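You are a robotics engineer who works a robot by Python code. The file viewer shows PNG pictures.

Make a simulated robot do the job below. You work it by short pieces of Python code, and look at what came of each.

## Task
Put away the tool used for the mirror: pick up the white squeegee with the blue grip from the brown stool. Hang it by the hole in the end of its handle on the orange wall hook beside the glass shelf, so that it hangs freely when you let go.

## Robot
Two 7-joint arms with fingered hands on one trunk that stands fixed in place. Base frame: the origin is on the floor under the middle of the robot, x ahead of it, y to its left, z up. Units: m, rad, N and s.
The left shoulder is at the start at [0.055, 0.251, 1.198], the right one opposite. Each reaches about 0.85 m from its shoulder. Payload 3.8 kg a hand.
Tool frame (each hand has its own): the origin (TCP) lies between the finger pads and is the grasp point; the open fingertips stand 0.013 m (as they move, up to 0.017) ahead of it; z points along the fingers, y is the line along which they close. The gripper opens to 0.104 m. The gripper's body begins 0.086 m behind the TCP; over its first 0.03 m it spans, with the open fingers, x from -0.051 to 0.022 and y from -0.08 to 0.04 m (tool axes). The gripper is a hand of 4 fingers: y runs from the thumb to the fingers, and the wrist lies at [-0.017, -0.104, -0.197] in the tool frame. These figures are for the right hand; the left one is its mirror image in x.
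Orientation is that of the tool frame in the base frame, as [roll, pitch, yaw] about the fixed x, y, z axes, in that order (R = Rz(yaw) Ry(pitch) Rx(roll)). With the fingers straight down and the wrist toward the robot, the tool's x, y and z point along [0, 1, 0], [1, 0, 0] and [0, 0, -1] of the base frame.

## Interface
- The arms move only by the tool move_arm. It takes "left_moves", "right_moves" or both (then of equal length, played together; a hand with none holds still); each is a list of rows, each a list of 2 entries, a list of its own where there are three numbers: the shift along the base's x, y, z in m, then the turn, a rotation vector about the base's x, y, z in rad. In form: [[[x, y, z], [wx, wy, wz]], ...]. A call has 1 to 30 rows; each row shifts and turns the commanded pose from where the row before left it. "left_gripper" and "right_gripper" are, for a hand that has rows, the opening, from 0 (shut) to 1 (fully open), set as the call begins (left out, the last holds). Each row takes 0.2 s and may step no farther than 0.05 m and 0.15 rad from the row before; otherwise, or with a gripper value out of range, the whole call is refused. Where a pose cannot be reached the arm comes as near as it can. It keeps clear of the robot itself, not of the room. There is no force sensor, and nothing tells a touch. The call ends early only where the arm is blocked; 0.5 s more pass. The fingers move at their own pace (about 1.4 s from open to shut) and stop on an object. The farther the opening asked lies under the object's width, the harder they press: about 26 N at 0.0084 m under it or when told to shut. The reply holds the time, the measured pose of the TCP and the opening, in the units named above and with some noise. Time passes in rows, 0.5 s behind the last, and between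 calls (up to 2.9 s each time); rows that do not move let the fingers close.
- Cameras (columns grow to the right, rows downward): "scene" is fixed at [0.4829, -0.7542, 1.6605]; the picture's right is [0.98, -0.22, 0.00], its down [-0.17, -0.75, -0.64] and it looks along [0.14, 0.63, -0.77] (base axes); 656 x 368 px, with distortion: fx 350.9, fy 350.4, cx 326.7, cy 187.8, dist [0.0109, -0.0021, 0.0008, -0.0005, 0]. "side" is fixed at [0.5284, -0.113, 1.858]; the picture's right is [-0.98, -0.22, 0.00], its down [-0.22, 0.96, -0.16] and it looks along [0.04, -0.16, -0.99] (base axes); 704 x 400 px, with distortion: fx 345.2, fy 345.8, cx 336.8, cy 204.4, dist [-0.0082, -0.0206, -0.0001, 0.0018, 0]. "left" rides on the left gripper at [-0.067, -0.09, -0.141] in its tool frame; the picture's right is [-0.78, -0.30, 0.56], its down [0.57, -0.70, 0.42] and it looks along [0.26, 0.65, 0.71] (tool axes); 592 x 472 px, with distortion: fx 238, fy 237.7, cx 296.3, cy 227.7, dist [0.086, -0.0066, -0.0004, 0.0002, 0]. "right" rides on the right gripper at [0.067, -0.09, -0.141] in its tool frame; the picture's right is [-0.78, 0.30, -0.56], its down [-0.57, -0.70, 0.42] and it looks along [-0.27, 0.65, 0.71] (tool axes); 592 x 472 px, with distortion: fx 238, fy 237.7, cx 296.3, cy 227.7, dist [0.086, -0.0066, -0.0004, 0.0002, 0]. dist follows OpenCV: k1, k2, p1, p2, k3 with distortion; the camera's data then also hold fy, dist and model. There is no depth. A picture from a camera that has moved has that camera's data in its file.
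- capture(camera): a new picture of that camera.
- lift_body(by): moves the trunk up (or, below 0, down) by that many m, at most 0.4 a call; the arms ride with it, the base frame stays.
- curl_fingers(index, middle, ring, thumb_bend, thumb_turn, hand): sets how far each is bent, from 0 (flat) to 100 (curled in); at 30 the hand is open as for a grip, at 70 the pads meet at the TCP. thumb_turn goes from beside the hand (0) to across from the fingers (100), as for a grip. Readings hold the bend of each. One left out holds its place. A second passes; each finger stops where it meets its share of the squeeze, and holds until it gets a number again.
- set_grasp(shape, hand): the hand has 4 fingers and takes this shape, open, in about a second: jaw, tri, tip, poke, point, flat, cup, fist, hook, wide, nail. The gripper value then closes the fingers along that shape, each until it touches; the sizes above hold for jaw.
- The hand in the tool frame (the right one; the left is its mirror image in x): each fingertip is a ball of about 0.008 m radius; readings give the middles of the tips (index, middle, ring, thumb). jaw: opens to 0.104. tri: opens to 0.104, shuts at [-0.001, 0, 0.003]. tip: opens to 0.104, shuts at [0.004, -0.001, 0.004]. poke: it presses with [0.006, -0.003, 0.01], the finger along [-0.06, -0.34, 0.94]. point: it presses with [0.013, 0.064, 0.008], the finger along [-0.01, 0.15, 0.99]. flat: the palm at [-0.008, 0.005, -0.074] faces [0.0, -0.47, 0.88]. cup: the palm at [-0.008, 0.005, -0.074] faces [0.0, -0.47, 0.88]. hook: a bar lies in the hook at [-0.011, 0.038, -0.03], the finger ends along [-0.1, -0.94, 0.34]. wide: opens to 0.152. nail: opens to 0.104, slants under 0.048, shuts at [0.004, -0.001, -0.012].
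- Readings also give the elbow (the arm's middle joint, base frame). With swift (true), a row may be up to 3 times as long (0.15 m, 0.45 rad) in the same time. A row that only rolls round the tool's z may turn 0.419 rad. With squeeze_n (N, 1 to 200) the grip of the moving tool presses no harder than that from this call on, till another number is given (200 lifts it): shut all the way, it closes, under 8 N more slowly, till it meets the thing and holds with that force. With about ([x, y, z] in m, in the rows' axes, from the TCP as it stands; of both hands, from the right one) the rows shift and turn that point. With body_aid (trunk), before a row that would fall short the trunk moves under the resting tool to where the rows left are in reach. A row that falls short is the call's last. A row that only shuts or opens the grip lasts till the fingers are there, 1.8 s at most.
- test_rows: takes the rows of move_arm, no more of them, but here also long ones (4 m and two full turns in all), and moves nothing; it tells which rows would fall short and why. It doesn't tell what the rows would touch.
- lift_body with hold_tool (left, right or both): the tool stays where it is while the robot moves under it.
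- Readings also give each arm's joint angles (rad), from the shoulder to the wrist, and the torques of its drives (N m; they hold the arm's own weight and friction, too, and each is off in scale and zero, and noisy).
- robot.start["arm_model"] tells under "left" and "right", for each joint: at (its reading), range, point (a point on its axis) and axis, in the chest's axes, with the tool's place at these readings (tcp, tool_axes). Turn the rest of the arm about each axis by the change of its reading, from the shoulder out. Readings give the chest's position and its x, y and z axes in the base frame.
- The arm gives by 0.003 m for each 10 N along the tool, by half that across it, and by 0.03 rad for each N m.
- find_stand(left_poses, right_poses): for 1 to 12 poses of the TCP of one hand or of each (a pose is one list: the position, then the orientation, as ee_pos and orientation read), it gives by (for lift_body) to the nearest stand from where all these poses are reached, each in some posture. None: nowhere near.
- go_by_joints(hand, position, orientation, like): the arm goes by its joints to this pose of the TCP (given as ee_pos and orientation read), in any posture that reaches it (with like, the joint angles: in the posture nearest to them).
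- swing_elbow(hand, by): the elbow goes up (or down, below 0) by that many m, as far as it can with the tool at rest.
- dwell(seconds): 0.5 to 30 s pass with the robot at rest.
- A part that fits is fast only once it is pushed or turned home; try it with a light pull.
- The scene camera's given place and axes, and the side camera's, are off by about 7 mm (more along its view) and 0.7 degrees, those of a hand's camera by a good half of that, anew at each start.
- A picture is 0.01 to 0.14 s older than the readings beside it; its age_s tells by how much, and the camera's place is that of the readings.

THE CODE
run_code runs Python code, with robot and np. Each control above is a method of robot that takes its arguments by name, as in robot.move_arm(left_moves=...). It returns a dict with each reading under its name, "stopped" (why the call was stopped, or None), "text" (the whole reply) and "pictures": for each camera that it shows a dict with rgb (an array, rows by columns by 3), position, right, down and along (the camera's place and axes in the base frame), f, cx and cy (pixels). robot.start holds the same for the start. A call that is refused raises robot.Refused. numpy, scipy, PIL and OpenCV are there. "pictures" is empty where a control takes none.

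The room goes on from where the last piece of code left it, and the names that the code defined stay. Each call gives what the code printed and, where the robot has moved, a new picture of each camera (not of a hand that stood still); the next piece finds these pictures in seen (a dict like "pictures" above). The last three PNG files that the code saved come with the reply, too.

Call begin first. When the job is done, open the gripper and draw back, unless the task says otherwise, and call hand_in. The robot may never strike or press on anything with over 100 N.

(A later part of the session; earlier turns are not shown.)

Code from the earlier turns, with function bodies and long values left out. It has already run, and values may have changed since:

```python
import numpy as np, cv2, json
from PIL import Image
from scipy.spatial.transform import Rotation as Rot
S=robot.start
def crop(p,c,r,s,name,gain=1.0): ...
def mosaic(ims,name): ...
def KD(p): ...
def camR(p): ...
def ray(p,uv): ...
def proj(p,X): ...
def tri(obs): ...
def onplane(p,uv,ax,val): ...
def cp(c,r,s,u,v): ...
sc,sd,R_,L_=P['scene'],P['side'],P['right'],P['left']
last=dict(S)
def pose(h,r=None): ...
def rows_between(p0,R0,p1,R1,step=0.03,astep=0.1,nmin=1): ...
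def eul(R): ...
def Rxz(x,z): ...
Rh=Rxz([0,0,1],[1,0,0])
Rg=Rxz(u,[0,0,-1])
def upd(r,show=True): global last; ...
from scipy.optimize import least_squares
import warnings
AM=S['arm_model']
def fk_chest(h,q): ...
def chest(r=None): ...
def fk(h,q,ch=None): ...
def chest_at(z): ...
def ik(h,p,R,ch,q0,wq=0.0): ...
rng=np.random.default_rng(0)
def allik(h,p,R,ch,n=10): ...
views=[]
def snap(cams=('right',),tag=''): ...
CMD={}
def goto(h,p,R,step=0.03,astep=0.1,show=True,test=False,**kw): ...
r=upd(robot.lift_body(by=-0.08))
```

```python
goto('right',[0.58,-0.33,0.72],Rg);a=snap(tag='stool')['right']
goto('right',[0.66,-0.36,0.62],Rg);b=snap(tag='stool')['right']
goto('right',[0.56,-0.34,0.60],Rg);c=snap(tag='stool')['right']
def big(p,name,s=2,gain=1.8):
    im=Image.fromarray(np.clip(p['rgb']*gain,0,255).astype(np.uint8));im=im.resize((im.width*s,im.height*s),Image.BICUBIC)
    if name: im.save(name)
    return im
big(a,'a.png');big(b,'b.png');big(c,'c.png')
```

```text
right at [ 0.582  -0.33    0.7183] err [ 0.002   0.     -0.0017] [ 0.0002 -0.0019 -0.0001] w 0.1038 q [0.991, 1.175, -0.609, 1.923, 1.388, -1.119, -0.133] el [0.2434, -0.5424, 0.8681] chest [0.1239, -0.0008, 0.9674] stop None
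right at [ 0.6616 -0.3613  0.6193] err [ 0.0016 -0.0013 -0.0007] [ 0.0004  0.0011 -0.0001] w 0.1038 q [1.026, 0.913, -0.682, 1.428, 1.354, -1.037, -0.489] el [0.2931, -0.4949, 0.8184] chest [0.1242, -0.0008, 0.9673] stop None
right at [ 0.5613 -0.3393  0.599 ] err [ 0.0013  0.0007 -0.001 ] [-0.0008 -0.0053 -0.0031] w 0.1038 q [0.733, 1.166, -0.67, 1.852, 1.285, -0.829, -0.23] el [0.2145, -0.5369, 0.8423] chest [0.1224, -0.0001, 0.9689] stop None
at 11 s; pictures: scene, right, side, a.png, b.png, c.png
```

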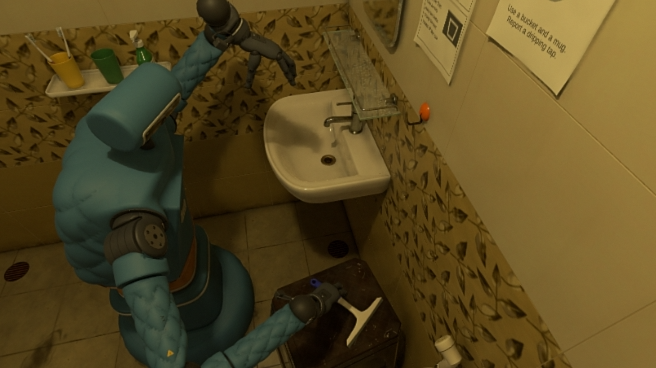

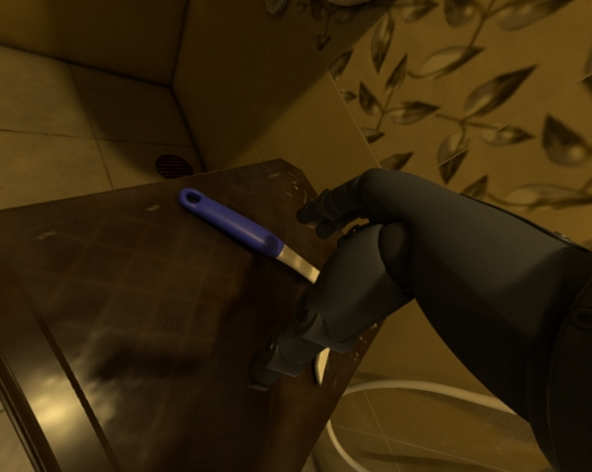

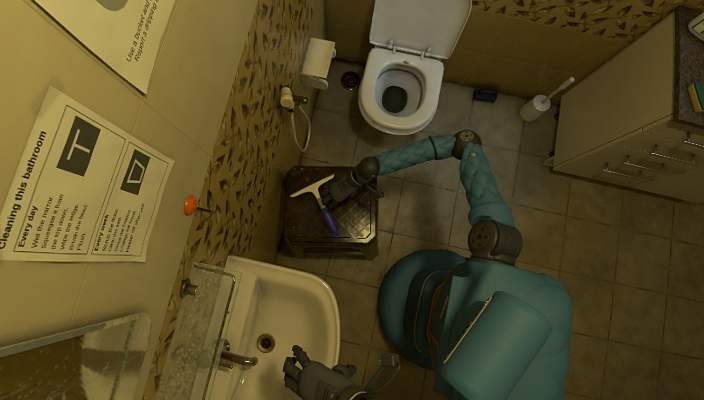

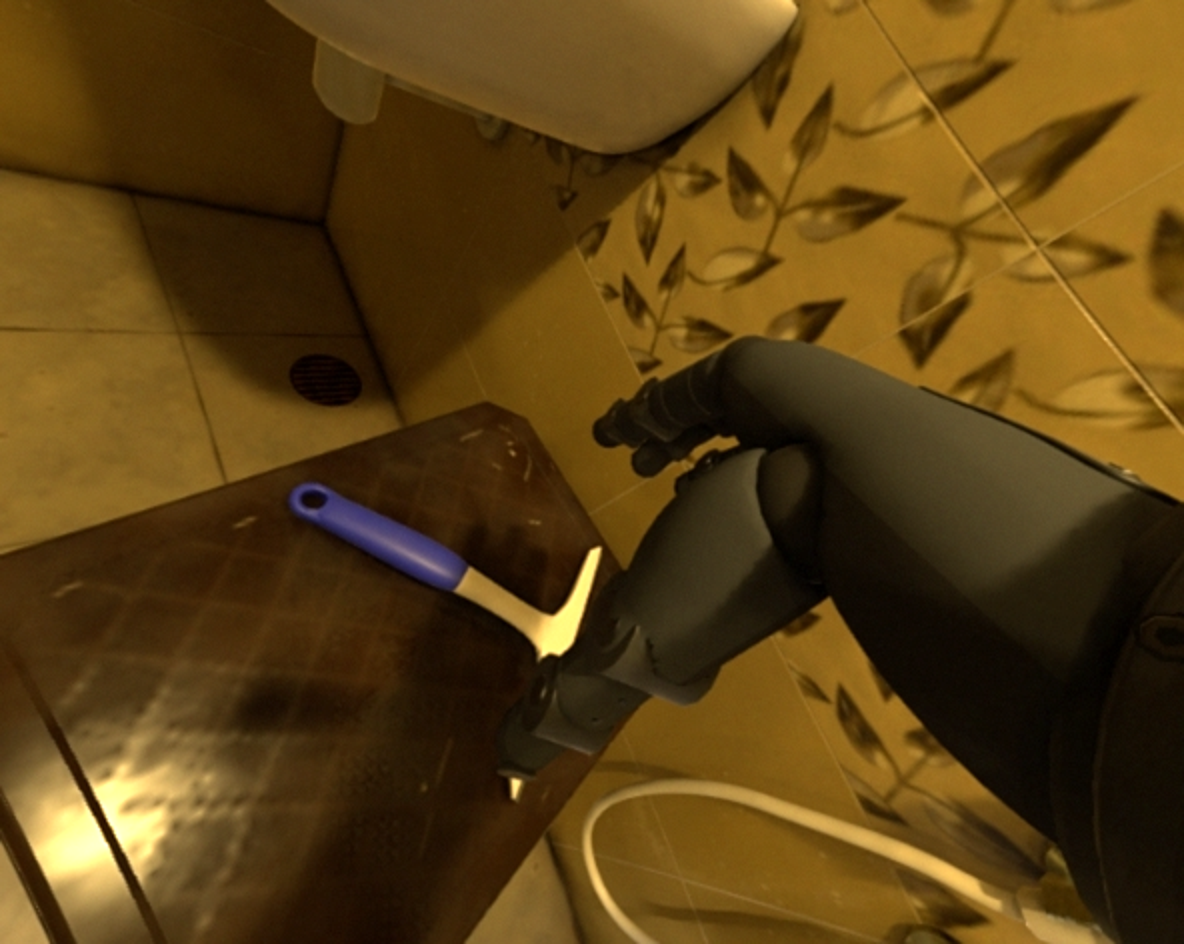

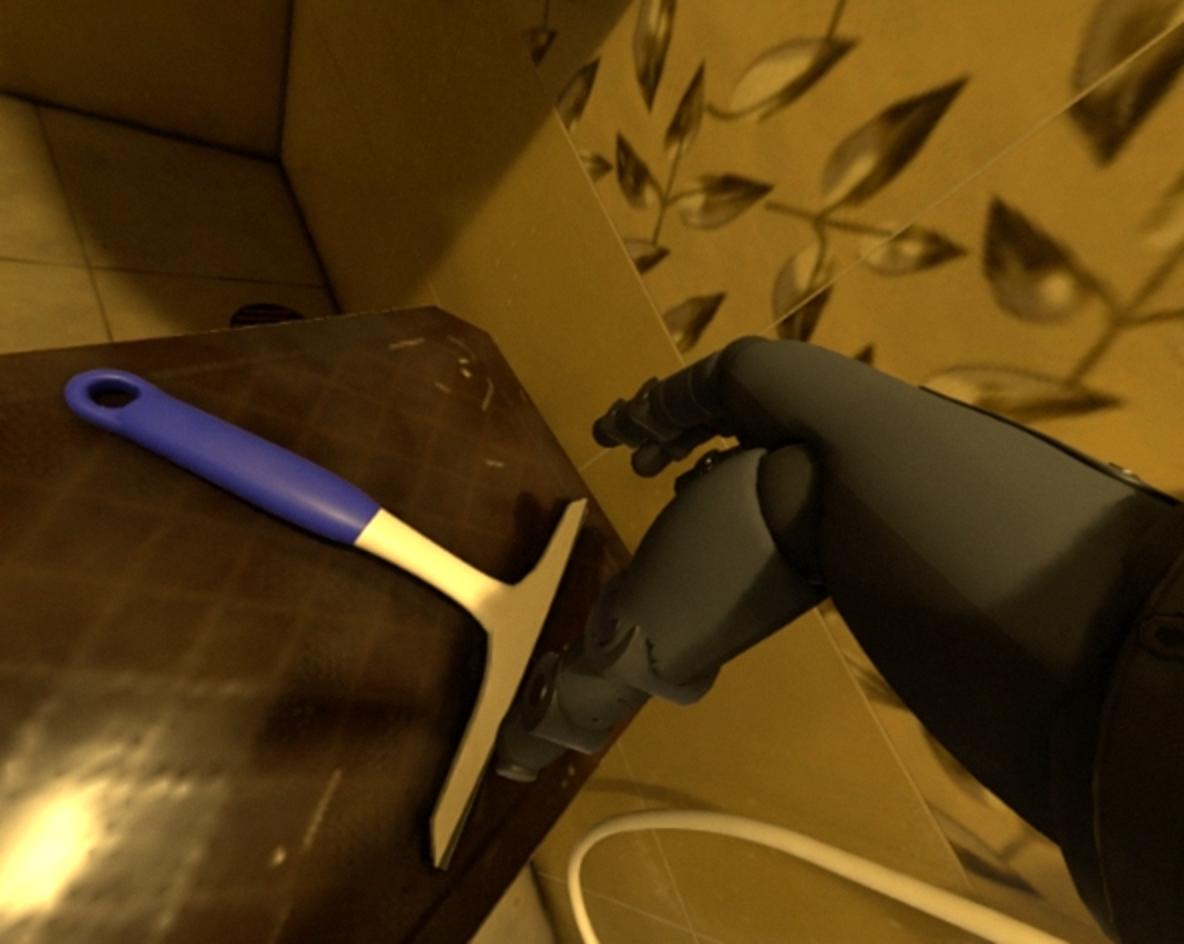

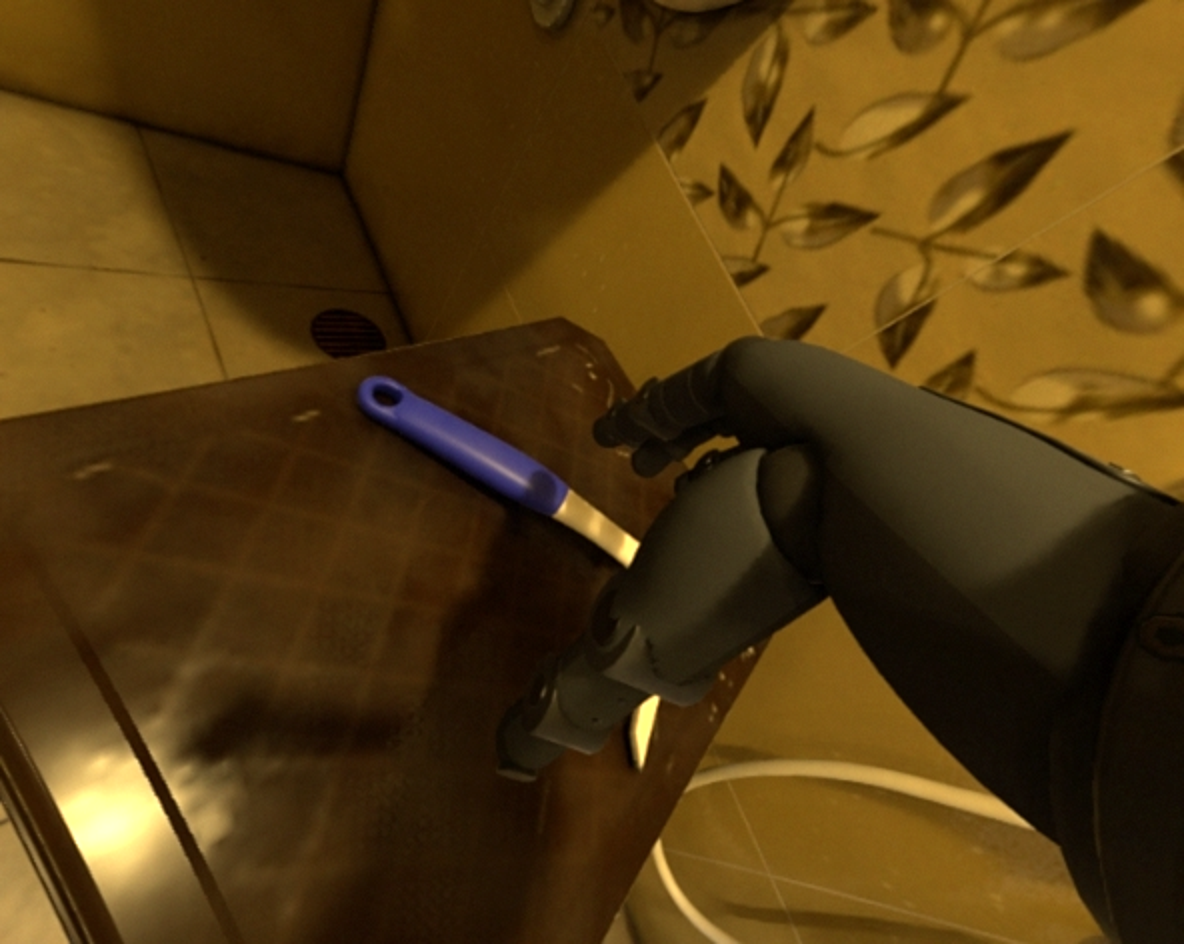

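```python
def rz(d): return Rot.from_euler('z',d,degrees=True).as_matrix()
def rv(v,d): v=np.array(v,float);return Rot.from_rotvec(v/np.linalg.norm(v)*np.radians(d)).as_matrix()
goto('right',[0.62,-0.40,0.60],rz(-45)@Rg);a=snap(tag='stool')['right']
goto('right',[0.68,-0.40,0.58],rz(-75)@Rg);b=snap(tag='stool')['right']
goto('right',[0.66,-0.31,0.60],rz(35)@Rg);c=snap(tag='stool')['right']
big(a,'a.png');big(b,'b.png');big(c,'c.png')
```

```text
right at [ 0.6211 -0.4003  0.5986] err [ 0.0011 -0.0003 -0.0014] [-0.0016  0.0048  0.0033] w 0.1038 q [0.74, 1.021, -0.572, 1.772, 0.686, -1.051, 0.658] el [0.2319, -0.5169, 0.808] chest [0.1224, -0.0001, 0.9689] stop None
right at [ 0.6807 -0.4008  0.5783] err [ 0.0007 -0.0008 -0.0017] [0.0018 0.0043 0.0059] w 0.1038 q [0.922, 0.719, -0.621, 1.506, 0.33, -1.339, 1.061] el [0.3014, -0.4488, 0.7679] chest [0.1228, -0.0007, 0.9689] stop None
right at [ 0.6619 -0.3094  0.5991] err [ 0.0019  0.0006 -0.0009] [0.0028 0.0003 0.004 ] w 0.1038 q [1.175, 0.7, -0.733, 1.112, 1.557, -1.326, -1.199] el [0.347, -0.4423, 0.8076] chest [0.1228, -0.0007, 0.9689] stop None
at 19 s; pictures: scene, right, side, a.png, b.png, c.png
```

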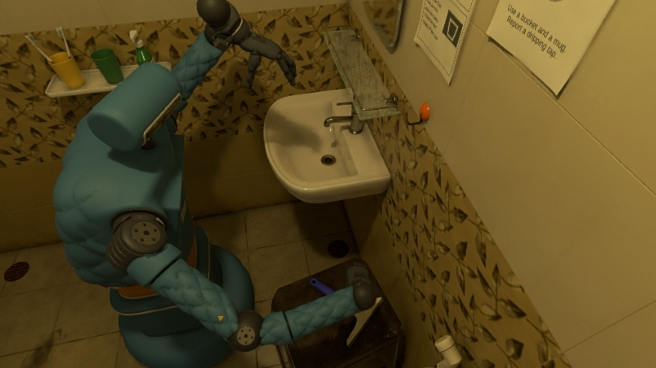

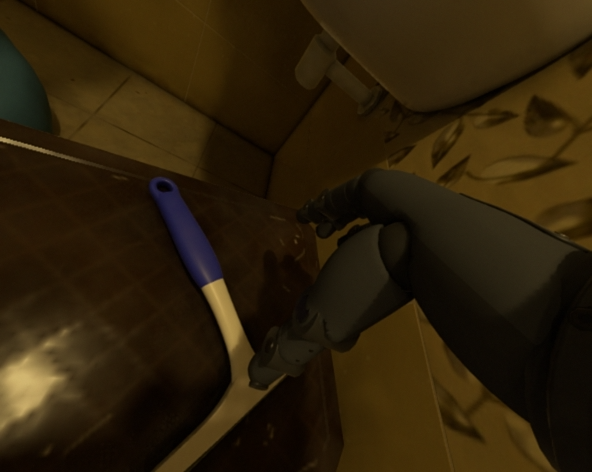

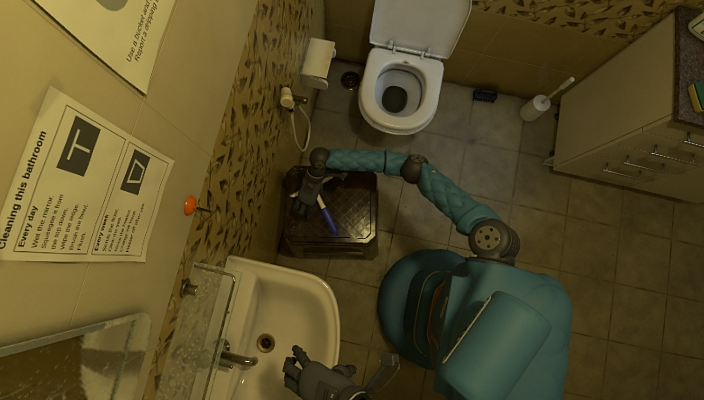

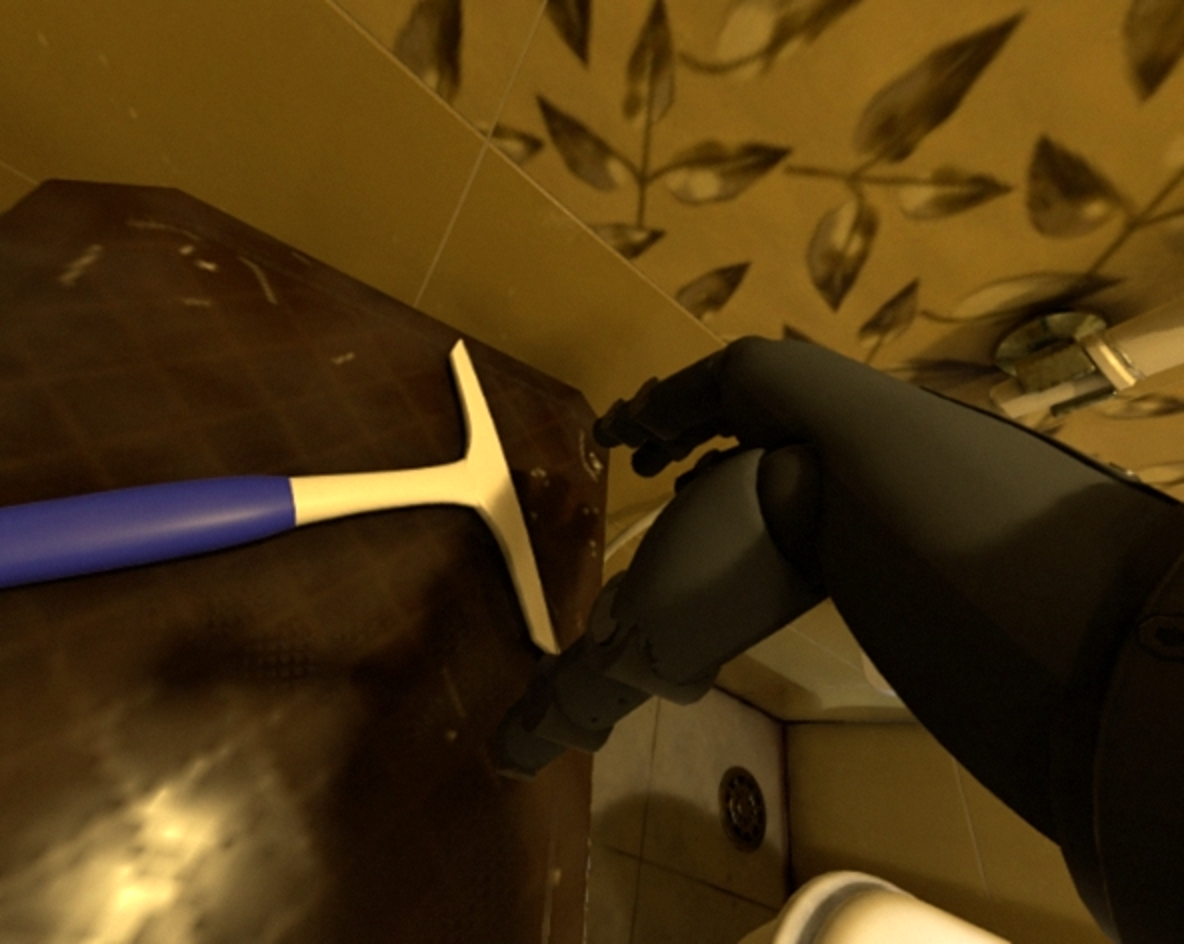

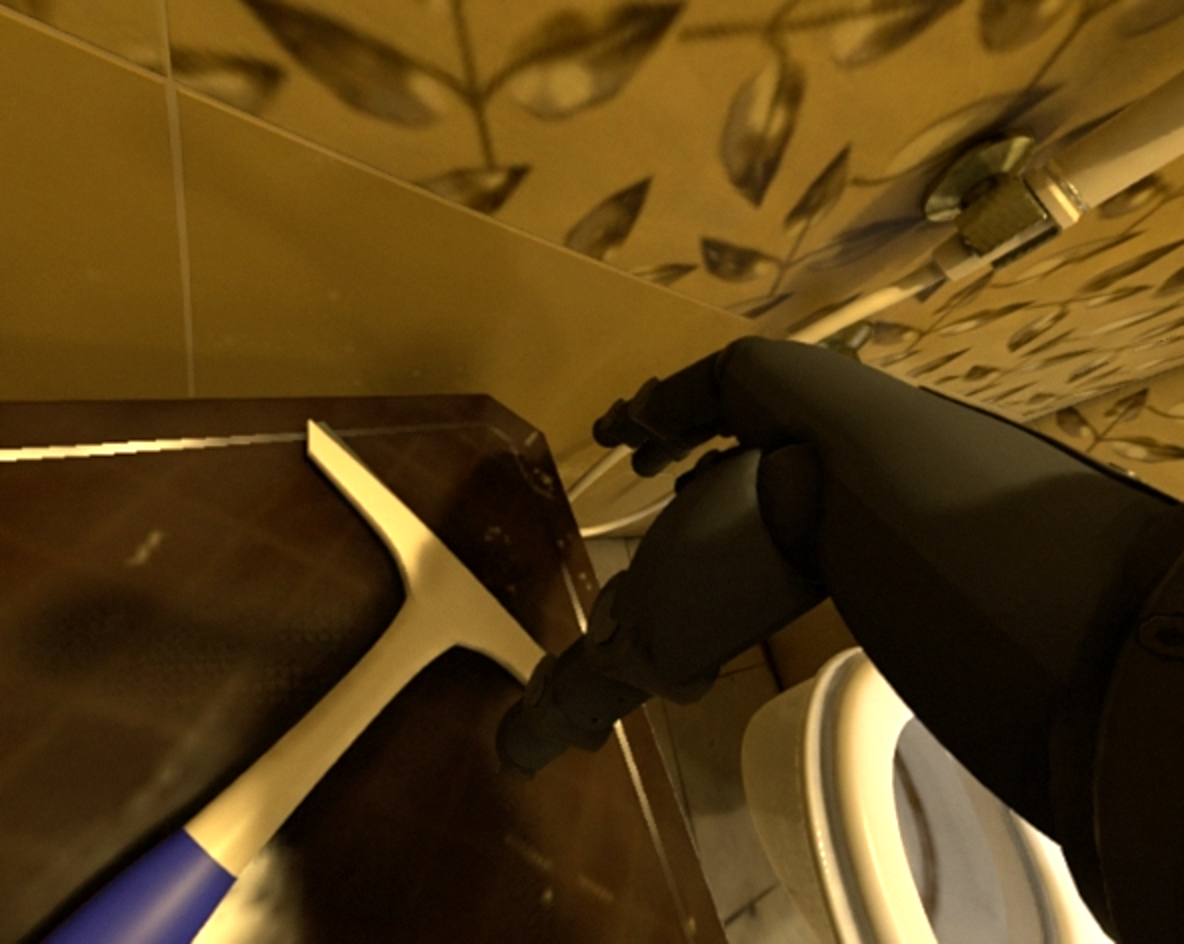

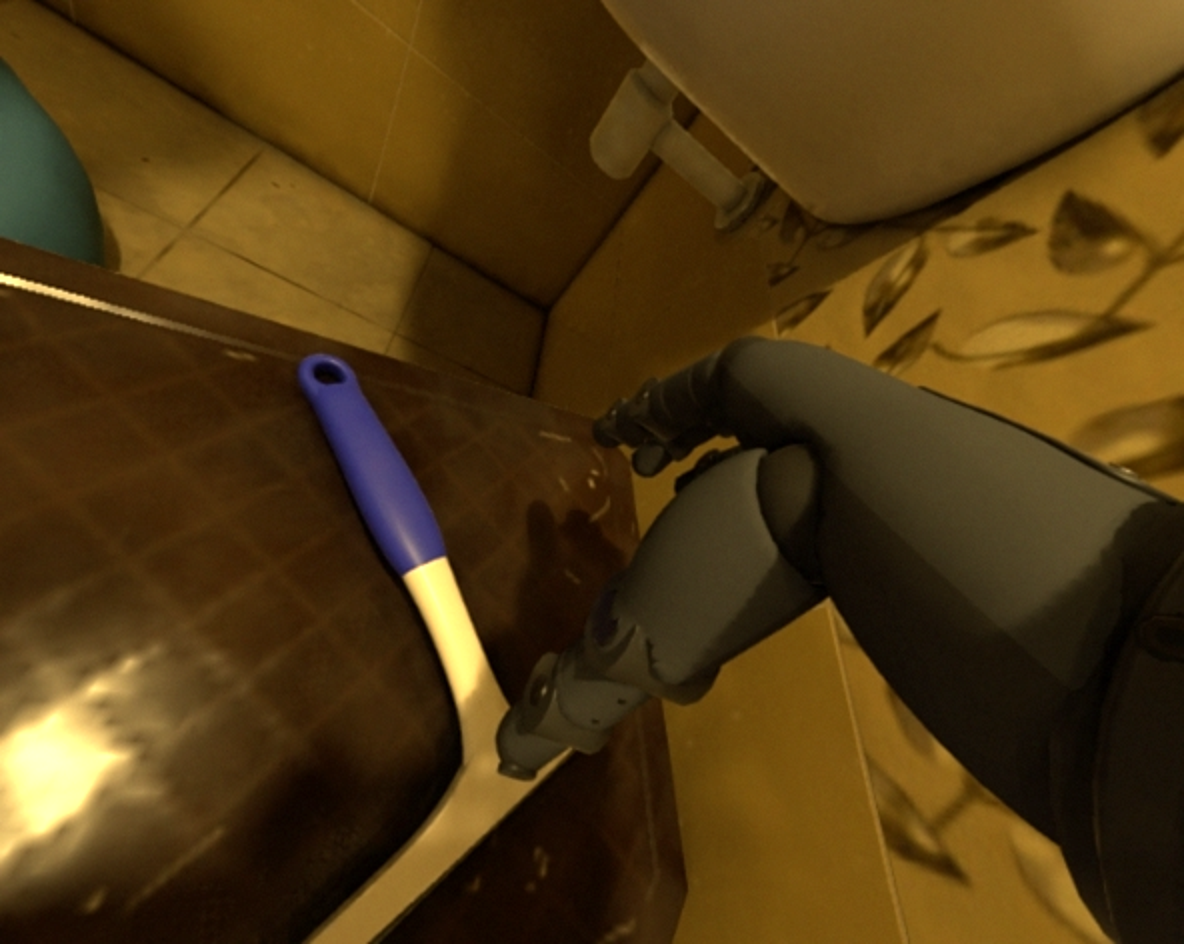

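```python
F={'hole':{1:(313,498),2:(114,395),3:(387,396),6:(329,373)},
'junc':{1:(463,578),2:(369,526),3:(562,502),4:(293,501),5:(210,853),6:(424,566)},
'tipA':{1:(600,548),2:(585,500),4:(461,340),5:(310,420)},
'tipB':{1:(515,799),2:(437,868),3:(640,769)},
'S1':{1:(534,522),2:(494,463),4:(343,358),5:(146,547),6:(572,577)},
'S2':{1:(513,452),2:(467,372),3:(592,374),4:(205,265),6:(592,483)},
'S3':{1:(244,522),3:(306,416),6:(239,355)},
'S4':{2:(279,856),4:(451,736),5:(547,896),6:(94,903)},
'S5':{1:(470,435),2:(405,344),3:(548,351),4:(82,263),6:(555,435)},
'W1':{1:(657,327),2:(665,207),3:(762,232),4:(643,181),5:(478,100)},
'corner':{1:(326,224),2:(279,161),3:(343,175),6:(547,310)}}
F={k:{i:(np.array(uv)/2-0.5) for i,uv in o.items()} for k,o in F.items()}
for k,o in F.items(): print(k,tri([(views[i],uv) for i,uv in o.items()]))
for v in views:
    p,R=v['pose'];print(v['id'],R.T@(v['position']-p),(R.T@camR(v)).T.ravel(),v['age_s'])
```

```text
hole (array([ 0.5509, -0.2125,  0.4994]), [0.0005, 0.0004, 0.0004, 0.0004])
junc (array([ 0.6227, -0.3012,  0.5115]), [0.0014, 0.0006, 0.0011, 0.0011, 0.0013, 0.0008])
tipA (array([ 0.7689, -0.3203,  0.497 ]), [0.0027, 0.0011, 0.0019, 0.001])
tipB (array([ 0.6123, -0.4495,  0.4956]), [0.0005, 0.0009, 0.0005])
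S1 (array([ 0.7182, -0.2741,  0.4843]), [0.0019, 0.001, 0.0019, 0.0003, 0.0009])
S2 (array([ 0.725 , -0.2026,  0.4864]), [0.0016, 0.0008, 0.0005, 0.0017, 0.0013])
S3 (array([ 0.5137, -0.2144,  0.4871]), [0.0005, 0.0004, 0.0003])
S4 (array([ 0.5655, -0.4118,  0.4852]), [0.0004, 0.0003, 0.0006, 0.0011])
S5 (array([ 0.6884, -0.1792,  0.4888]), [0.0017, 0.0007, 0.0007, 0.0026, 0.0006])
W1 (array([ 0.6131, -0.2935,  0.7243]), [0.0487, 0.0222, 0.0408, 0.0416, 0.0141])
corner (array([0.842 , 0.5305, 0.0195]), [0.004, 0.0007, 0.0021, 0.0028])
0 [ 0.0669 -0.0895 -0.1406] [-0.7749  0.2974 -0.5578 -0.5737 -0.7013  0.4232 -0.2653  0.6479  0.714 ] 0.043
1 [ 0.0677 -0.0909 -0.141 ] [-0.7753  0.2951 -0.5585 -0.5722 -0.7025  0.4231 -0.2675  0.6476  0.7135] 0.035
2 [ 0.0689 -0.0902 -0.1395] [-0.7755  0.2956 -0.5578 -0.5727 -0.7011  0.4248 -0.2655  0.6489  0.713 ] 0.048
3 [ 0.0674 -0.0915 -0.1421] [-0.7759  0.2985 -0.5558 -0.5733 -0.7014  0.4235 -0.2635  0.6472  0.7153] 0.019
4 [ 0.0669 -0.0914 -0.1406] [-0.7767  0.2946 -0.5568 -0.5718 -0.7004  0.4271 -0.2642  0.6501  0.7125] 0.029
5 [ 0.0677 -0.0897 -0.1406] [-0.7757  0.2951 -0.5578 -0.572  -0.7022  0.4239 -0.2666  0.6479  0.7135] 0.036
6 [ 0.0683 -0.0909 -0.14  ] [-0.7752  0.2954 -0.5584 -0.5731 -0.7008  0.4248 -0.2659  0.6493  0.7125] 0.038
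at 19 s; pictures: none, as the robot has not moved
```

```python
F.pop('W1')
Tc0=np.mean([v['pose'][1].T@(v['position']-v['pose'][0]) for v in views],0)
Rc0=Rot.from_matrix([v['pose'][1].T@camR(v) for v in views]).mean().as_matrix()
Tc0=np.array([0.067,-0.09,-0.141])
def toolpose(v):
    # average of reading and pose implied by the camera data
    p,R=v['pose'];R2=camR(v)@Rc0.T;p2=v['position']-R2@Tc0
    return (p+p2)/2,Rot.from_matrix([R,R2]).mean().as_matrix()
def mk(v,pos,R):
    o=dict(v);o['position']=pos;o['right'],o['down'],o['along']=R.T;return o
def corr(v,m,d=np.zeros(6)):
    p,R=toolpose(v);R=Rot.from_rotvec(d[3:]).as_matrix()@R;p=p+d[:3]
    return mk(v,p+R@(Tc0+m[:3]),R@Rot.from_rotvec(m[3:]).as_matrix()@Rc0)
def ba(F,sig=0.5):
    ids=sorted({i for o in F.values() for i in o});ks=list(F)
    X0=np.array([tri([(views[i],uv) for i,uv in F[k].items()])[0] for k in ks])
    def f(x):
        m=x[:6];d=x[6:6+6*len(ids)].reshape(-1,6);X=x[6+6*len(ids):].reshape(-1,3)
        r=[m[:3]/0.003,m[3:]/0.006,(d[:,:3]/0.0006).ravel(),(d[:,3:]/0.0015).ravel()]
        for j,i in enumerate(ids):
            c=corr(views[i],m,d[j]);n=[a for a,k in enumerate(ks) if i in F[k]]
            r.append(((proj(c,X[n])-np.array([F[ks[a]][i] for a in n]))/sig).ravel())
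        return np.concatenate(r)
    s=least_squares(f,np.r_[np.zeros(6+6*len(ids)),X0.ravel()],loss='soft_l1',x_scale=0.001)
    cov=np.linalg.inv(s.jac.T@s.jac)
    print('mount',s.x[:6],'sd',np.sqrt(np.diag(cov))[:6],'rms',np.sqrt(np.mean(s.fun**2)))
    return s.x[:6],dict(zip(ids,s.x[6:6+6*len(ids)].reshape(-1,6))),dict(zip(ks,s.x[6+6*len(ids):].reshape(-1,3)))
mnt,dv,X=ba(F)
for k in X: print(k,X[k])
v=views[2];p,R=toolpose(v)
im=np.array(big(v,None,3,3.0))
for m,col in((np.zeros(6),(255,0,0)),(mnt,(0,255,0))):
    c=corr(v,m)
    for t in last['right_fingertips']:
        w=p+R@np.array(t);uv=proj(c,w)[0];rad=0.008/np.linalg.norm(w-c['position'])*238
        cv2.circle(im,tuple(int(a) for a in (uv+.5)*3),int(rad*3),col,1)
Image.fromarray(im[500:1250,600:1300]).save('a.png')
```

```text
mount [ 0.0006  0.0013  0.     -0.0003 -0.0053 -0.0025] sd [0.0011 0.0011 0.003  0.0037 0.0034 0.0045] rms 0.5360792242437976
hole [ 0.5527 -0.2127  0.5009]
junc [ 0.6234 -0.3014  0.515 ]
tipA [ 0.7672 -0.3204  0.5021]
tipB [ 0.6145 -0.4486  0.4976]
S1 [ 0.7167 -0.2755  0.4902]
S2 [ 0.726  -0.2025  0.4876]
S3 [ 0.5157 -0.2144  0.4888]
S4 [ 0.5675 -0.411   0.4904]
S5 [ 0.6895 -0.1799  0.4908]
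corner [0.8443 0.5292 0.0188]
at 19 s; pictures: a.png
```

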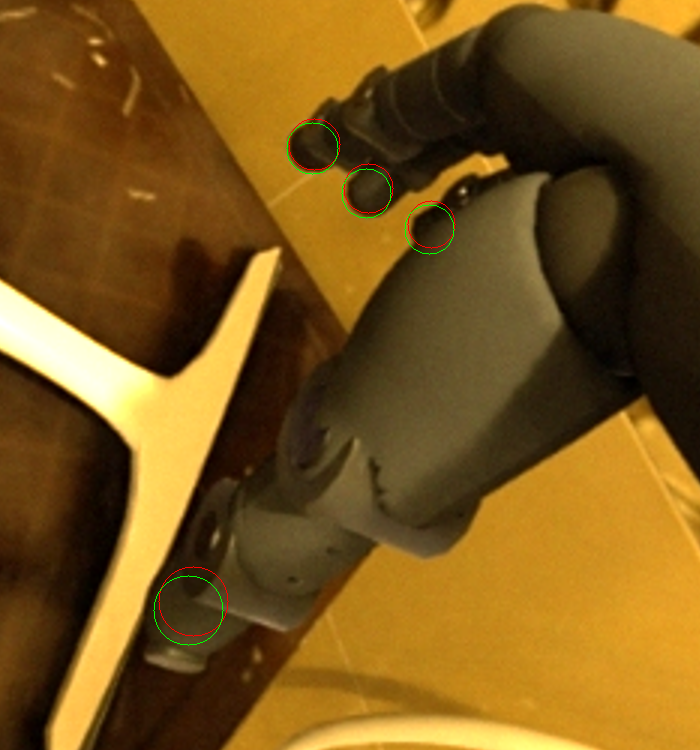

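```python
CV={i:corr(views[i],mnt,dv[i]) for i in dv}
def bluemask(p):
    im=p['rgb'].astype(float);return im[...,2]-0.5*(im[...,0]+im[...,1])+0.12*im[...,0]
ims=[]
for i in(1,2,3,6):
    uv=proj(CV[i],X['hole'])[0];ims.append(crop(CV[i],uv,25,7,None,2.5))
mosaic(ims,'a.png')
uh=X['hole']-X['junc'];uh[2]=0;uh/=np.linalg.norm(uh);nh=np.cross([0,0,-1],uh);print(uh,nh)
# visual hull cross sections
from scipy.ndimage import map_coordinates,gaussian_filter
M={i:gaussian_filter(bluemask(CV[i]),0.5) for i in CV}
tiles=[]
for s in(0.0,0.02,0.04,0.06,0.08,0.1):
    a,b=np.meshgrid(np.arange(-0.025,0.025,0.0002),np.arange(0.53,0.48,-0.0002))
    Pn=X['hole']*[1,1,0]-uh*s+a[...,None]*nh+b[...,None]*np.array([0,0,1])
    cnt=np.zeros(a.shape);n=0
    for i in CV:
        uv=proj(CV[i],Pn.reshape(-1,3));ok=(uv[:,0]>0)&(uv[:,0]<591)&(uv[:,1]>0)&(uv[:,1]<471)
        val=map_coordinates(M[i],[uv[:,1],uv[:,0]],order=1)
        cnt+=((val>4)|~ok).reshape(a.shape)
    t=np.dstack([(cnt/6)**2*255]*3).astype(np.uint8)
    for z in(0.49,0.5,0.51,0.52): t[int((0.53-z)/0.0002),:,:]=(255,0,0)
    for y in(-0.01,0,0.01): t[:,int((y+0.025)/0.0002),:]=(0,128,255)
    tiles.append(Image.fromarray(t))
mosaic(tiles,'b.png')
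```

```text
[-0.6232  0.782   0.    ] [0.782  0.6232 0.    ]
at 19 s; pictures: a.png, b.png
```

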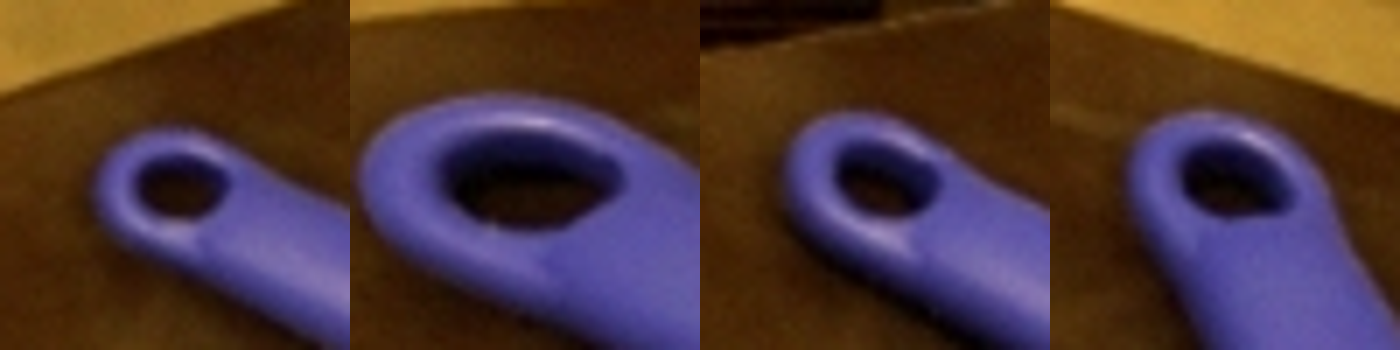

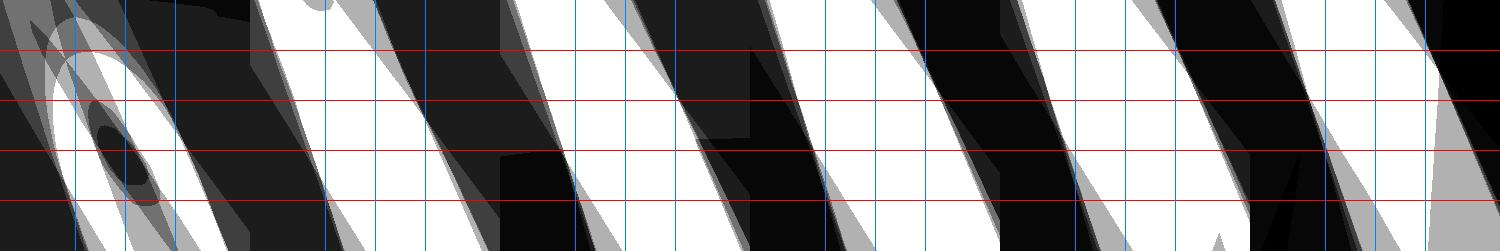

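```python
Rg=Rxz(uh,[0,0,-1])
G=X['hole']-uh*0.075
goto('right',[0.58,-0.36,0.63],Rg)
Rl=Rxz(uh,np.sin(np.radians(35))*nh+np.array([0,0,-np.cos(np.radians(35))]))
pl=G-0.08*nh-0.06*uh;pl[2]=0.565
goto('right',pl,Rl,test=True)
goto('right',pl,Rl);a=snap(tag='stool')['right'];big(a,'a.png')
```

```text
right at [ 0.5809 -0.3585  0.6299] err [ 0.0009  0.0015 -0.0001] [-0.0037 -0.005   0.0053] w 0.1038 q [0.812, 1.168, -0.641, 1.794, 1.367, -0.911, -0.291] el [0.2272, -0.5385, 0.8478] chest [0.1225, -0.001, 0.9686] stop None
every row is in reach
right fingertips at the last pose, as now bent (base frame): [[0.607, -0.327, 0.595], [0.623, -0.344, 0.595], [0.636, -0.365, 0.598], [0.538, -0.398, 0.529]]
right at [ 0.5761 -0.3686  0.5649] err [ 0.0018 -0.0004 -0.0001] [-0.0016  0.0004  0.0013] w 0.1038 q [0.199, 0.864, -0.096, 1.543, 2.187, -0.618, -1.503] el [0.1375, -0.493, 0.7524] chest [0.1233, -0.001, 0.9684] stop None
at 23 s; pictures: scene, right, side, a.png
```

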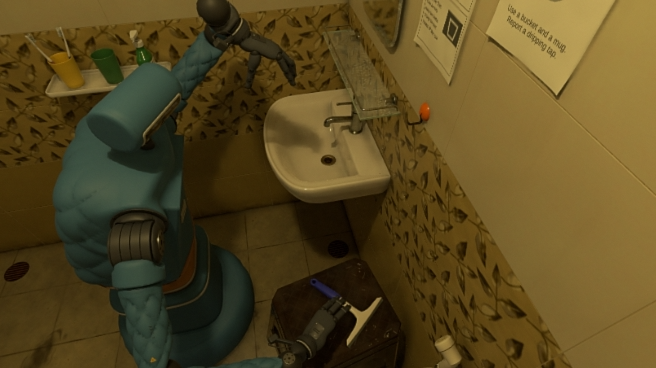

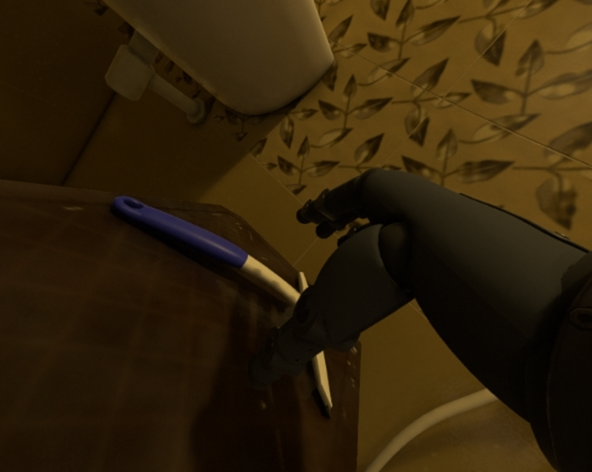

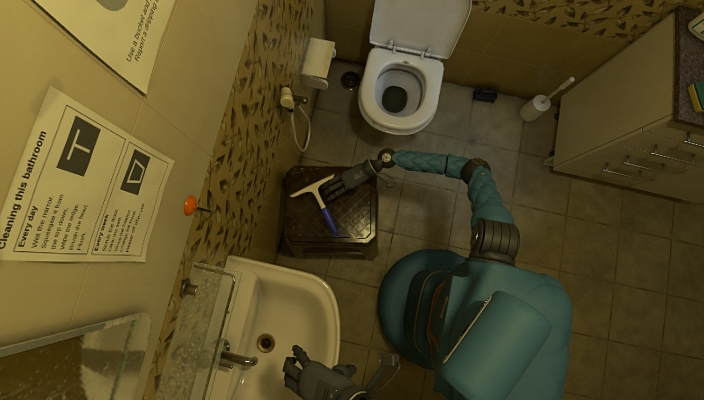

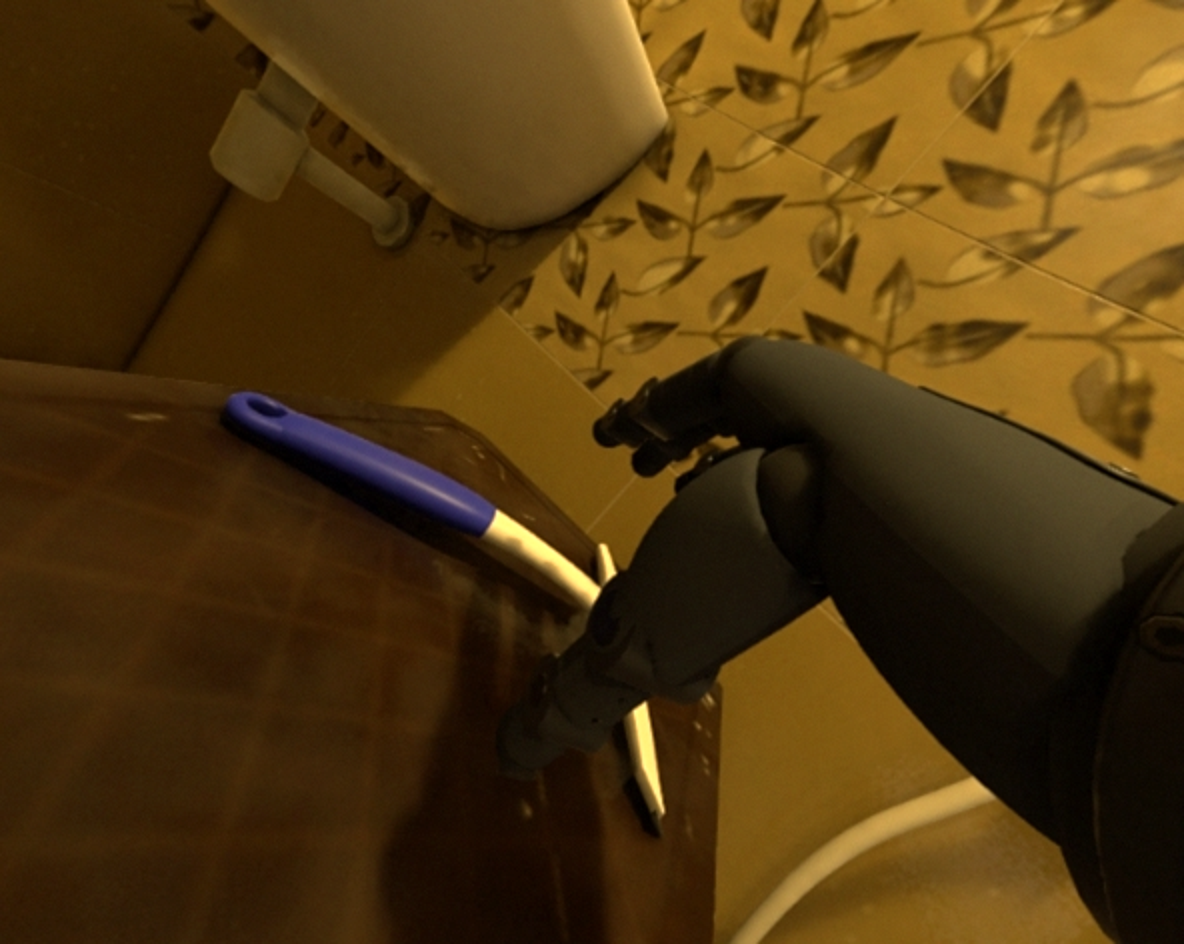

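```python
for k,uv in {'hole':(264,408),'S3':(147,417),'S4':(526,810),'S2':(478,456),'tipB':(662,815),'tipA':(603,545),'S1':(528,517)}.items(): F[k][7]=np.array(uv)/2-0.5
mnt,dv,X=ba(F)
for k in X: print(k,X[k])
CV={i:corr(views[i],mnt,dv[i]) for i in dv}
M={i:gaussian_filter(bluemask(CV[i]),0.5) for i in CV}
tiles=[]
for s in(0.0,0.02,0.04,0.06,0.08,0.1):
    a,b=np.meshgrid(np.arange(-0.025,0.025,0.0002),np.arange(0.53,0.48,-0.0002))
    Pn=X['hole']*[1,1,0]-uh*s+a[...,None]*nh+b[...,None]*np.array([0,0,1])
    cnt=np.zeros(a.shape);n=0
    for i in CV:
        uv=proj(CV[i],Pn.reshape(-1,3));ok=(uv[:,0]>0)&(uv[:,0]<591)&(uv[:,1]>0)&(uv[:,1]<471)
        val=map_coordinates(M[i],[uv[:,1],uv[:,0]],order=1)
        cnt+=((val>2)|~ok).reshape(a.shape)
    t=np.dstack([(cnt/7)**3*255]*3).astype(np.uint8)
    for z in(0.49,0.5,0.51,0.52): t[int((0.53-z)/0.0002),:,:]=(255,0,0)
    for y in(-0.01,0,0.01): t[:,int((y+0.025)/0.0002),:]=(0,128,255)
    tiles.append(Image.fromarray(t))
mosaic(tiles,'b.png')
crop(CV[7],(200,240),(110,70),6,'a.png',3)
```

```text
mount [ 0.0011  0.0011  0.0001  0.0003 -0.0072 -0.0053] sd [0.001  0.001  0.0016 0.0036 0.003  0.0047] rms 0.576373884990434
hole [ 0.5518 -0.2127  0.5007]
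junc [ 0.6231 -0.3011  0.5142]
tipA [ 0.7678 -0.3196  0.5007]
tipB [ 0.6135 -0.4476  0.5002]
S1 [ 0.7168 -0.2748  0.489 ]
S2 [ 0.7261 -0.2013  0.4861]
S3 [ 0.515 -0.215  0.489]
S4 [ 0.5672 -0.4115  0.4892]
S5 [ 0.6887 -0.1794  0.4903]
corner [0.842  0.53   0.0169]
at 23 s; pictures: b.png, a.png
```

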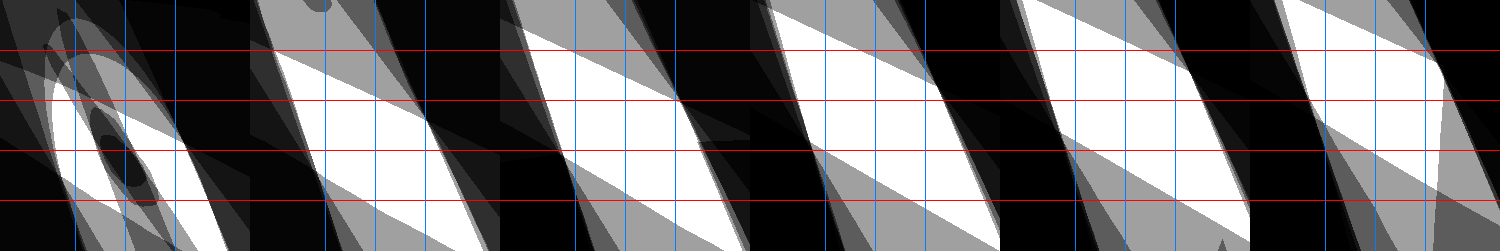

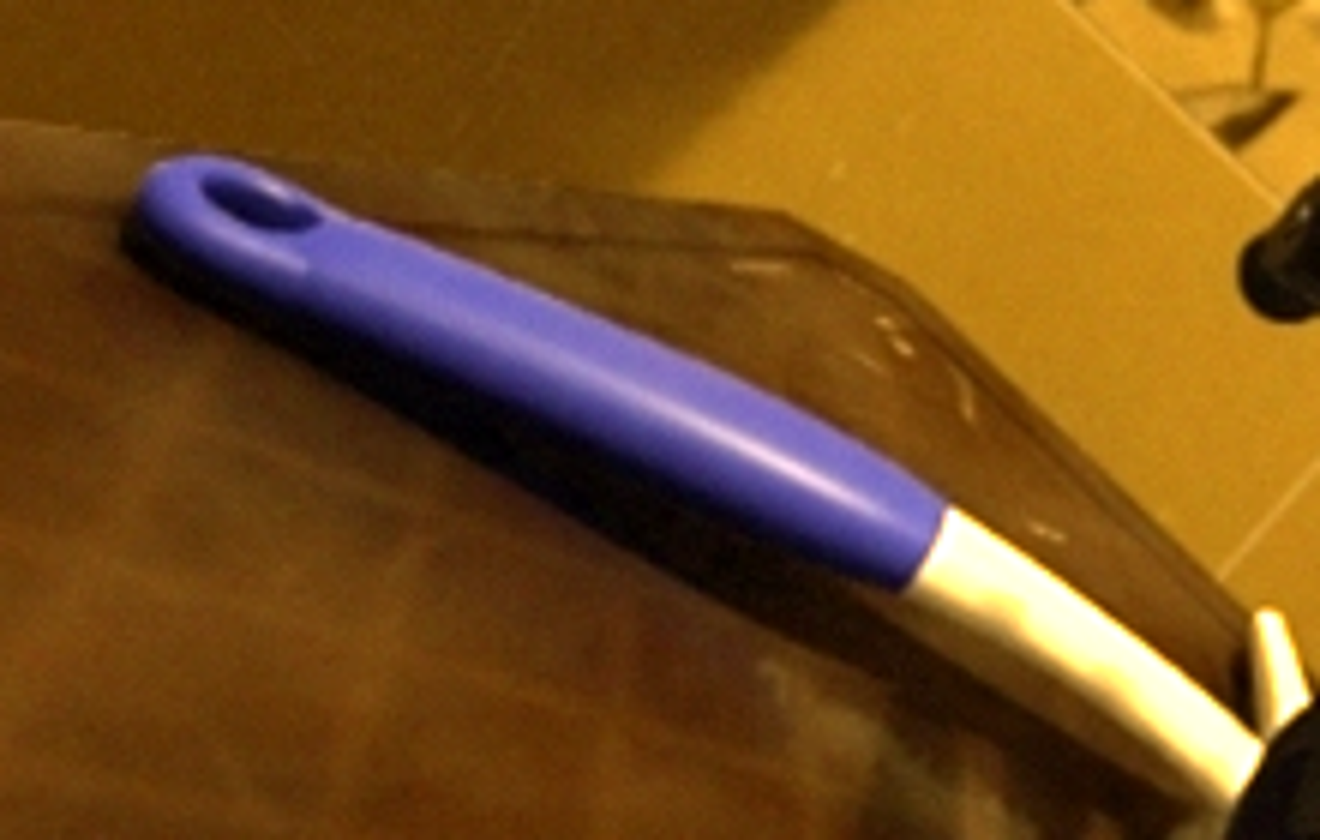

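```python
uh=X['hole']-X['junc'];uh[2]=0;uh/=np.linalg.norm(uh);nh=np.cross([0,0,-1],uh)
Rg=Rxz(uh,[0,0,-1]);G=X['hole']-uh*0.072-0.0005*nh;G[2]=0.508;print(G)
goto('right',[0.58,-0.34,0.61],Rg)
goto('right',G+[0,0,0.06],Rg,right_gripper=0.62)
goto('right',G+[0,0,0.03],Rg,step=0.01)
a=snap(tag='pregrasp')['right'];print(last['right_fingertips'])
c=corr(a,mnt);print(proj(c,X['hole']),proj(c,X['junc']))
big(a,'a.png')
```

```text
[ 0.5966 -0.269   0.508 ]
right at [ 0.5814 -0.3407  0.6081] err [ 0.0014 -0.0007 -0.0019] [-0.0049  0.0045 -0.0009] w 0.1038 q [0.859, 1.14, -0.752, 1.794, 1.306, -0.864, -0.23] el [0.2308, -0.5342, 0.8464] chest [0.1229, -0.0011, 0.9694] stop None
right at [ 0.5969 -0.2688  0.5675] err [ 0.0003  0.0002 -0.0005] [-0.0057  0.0039 -0.0009] w 0.0693 q [0.881, 0.929, -0.822, 1.747, 1.065, -0.885, -0.087] el [0.2672, -0.4982, 0.7969] chest [0.1229, -0.001, 0.9695] stop None
right at [ 0.5972 -0.269   0.5373] err [ 0.0006  0.     -0.0007] [-0.0038  0.0015  0.0011] w 0.0646 q [0.846, 0.894, -0.838, 1.682, 1.047, -0.824, -0.127] el [0.2637, -0.4882, 0.782] chest [0.1229, -0.0009, 0.9694] stop None
[[0.0101, 0.0394, 0.0039], [-0.0111, 0.0399, 0.0044], [-0.0331, 0.0395, 0.0], [-0.0004, -0.0407, 0.0025]]
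[[196.2662 240.5656]] [[318.9555 310.4872]]
at 27 s; pictures: scene, right, side, a.png
```

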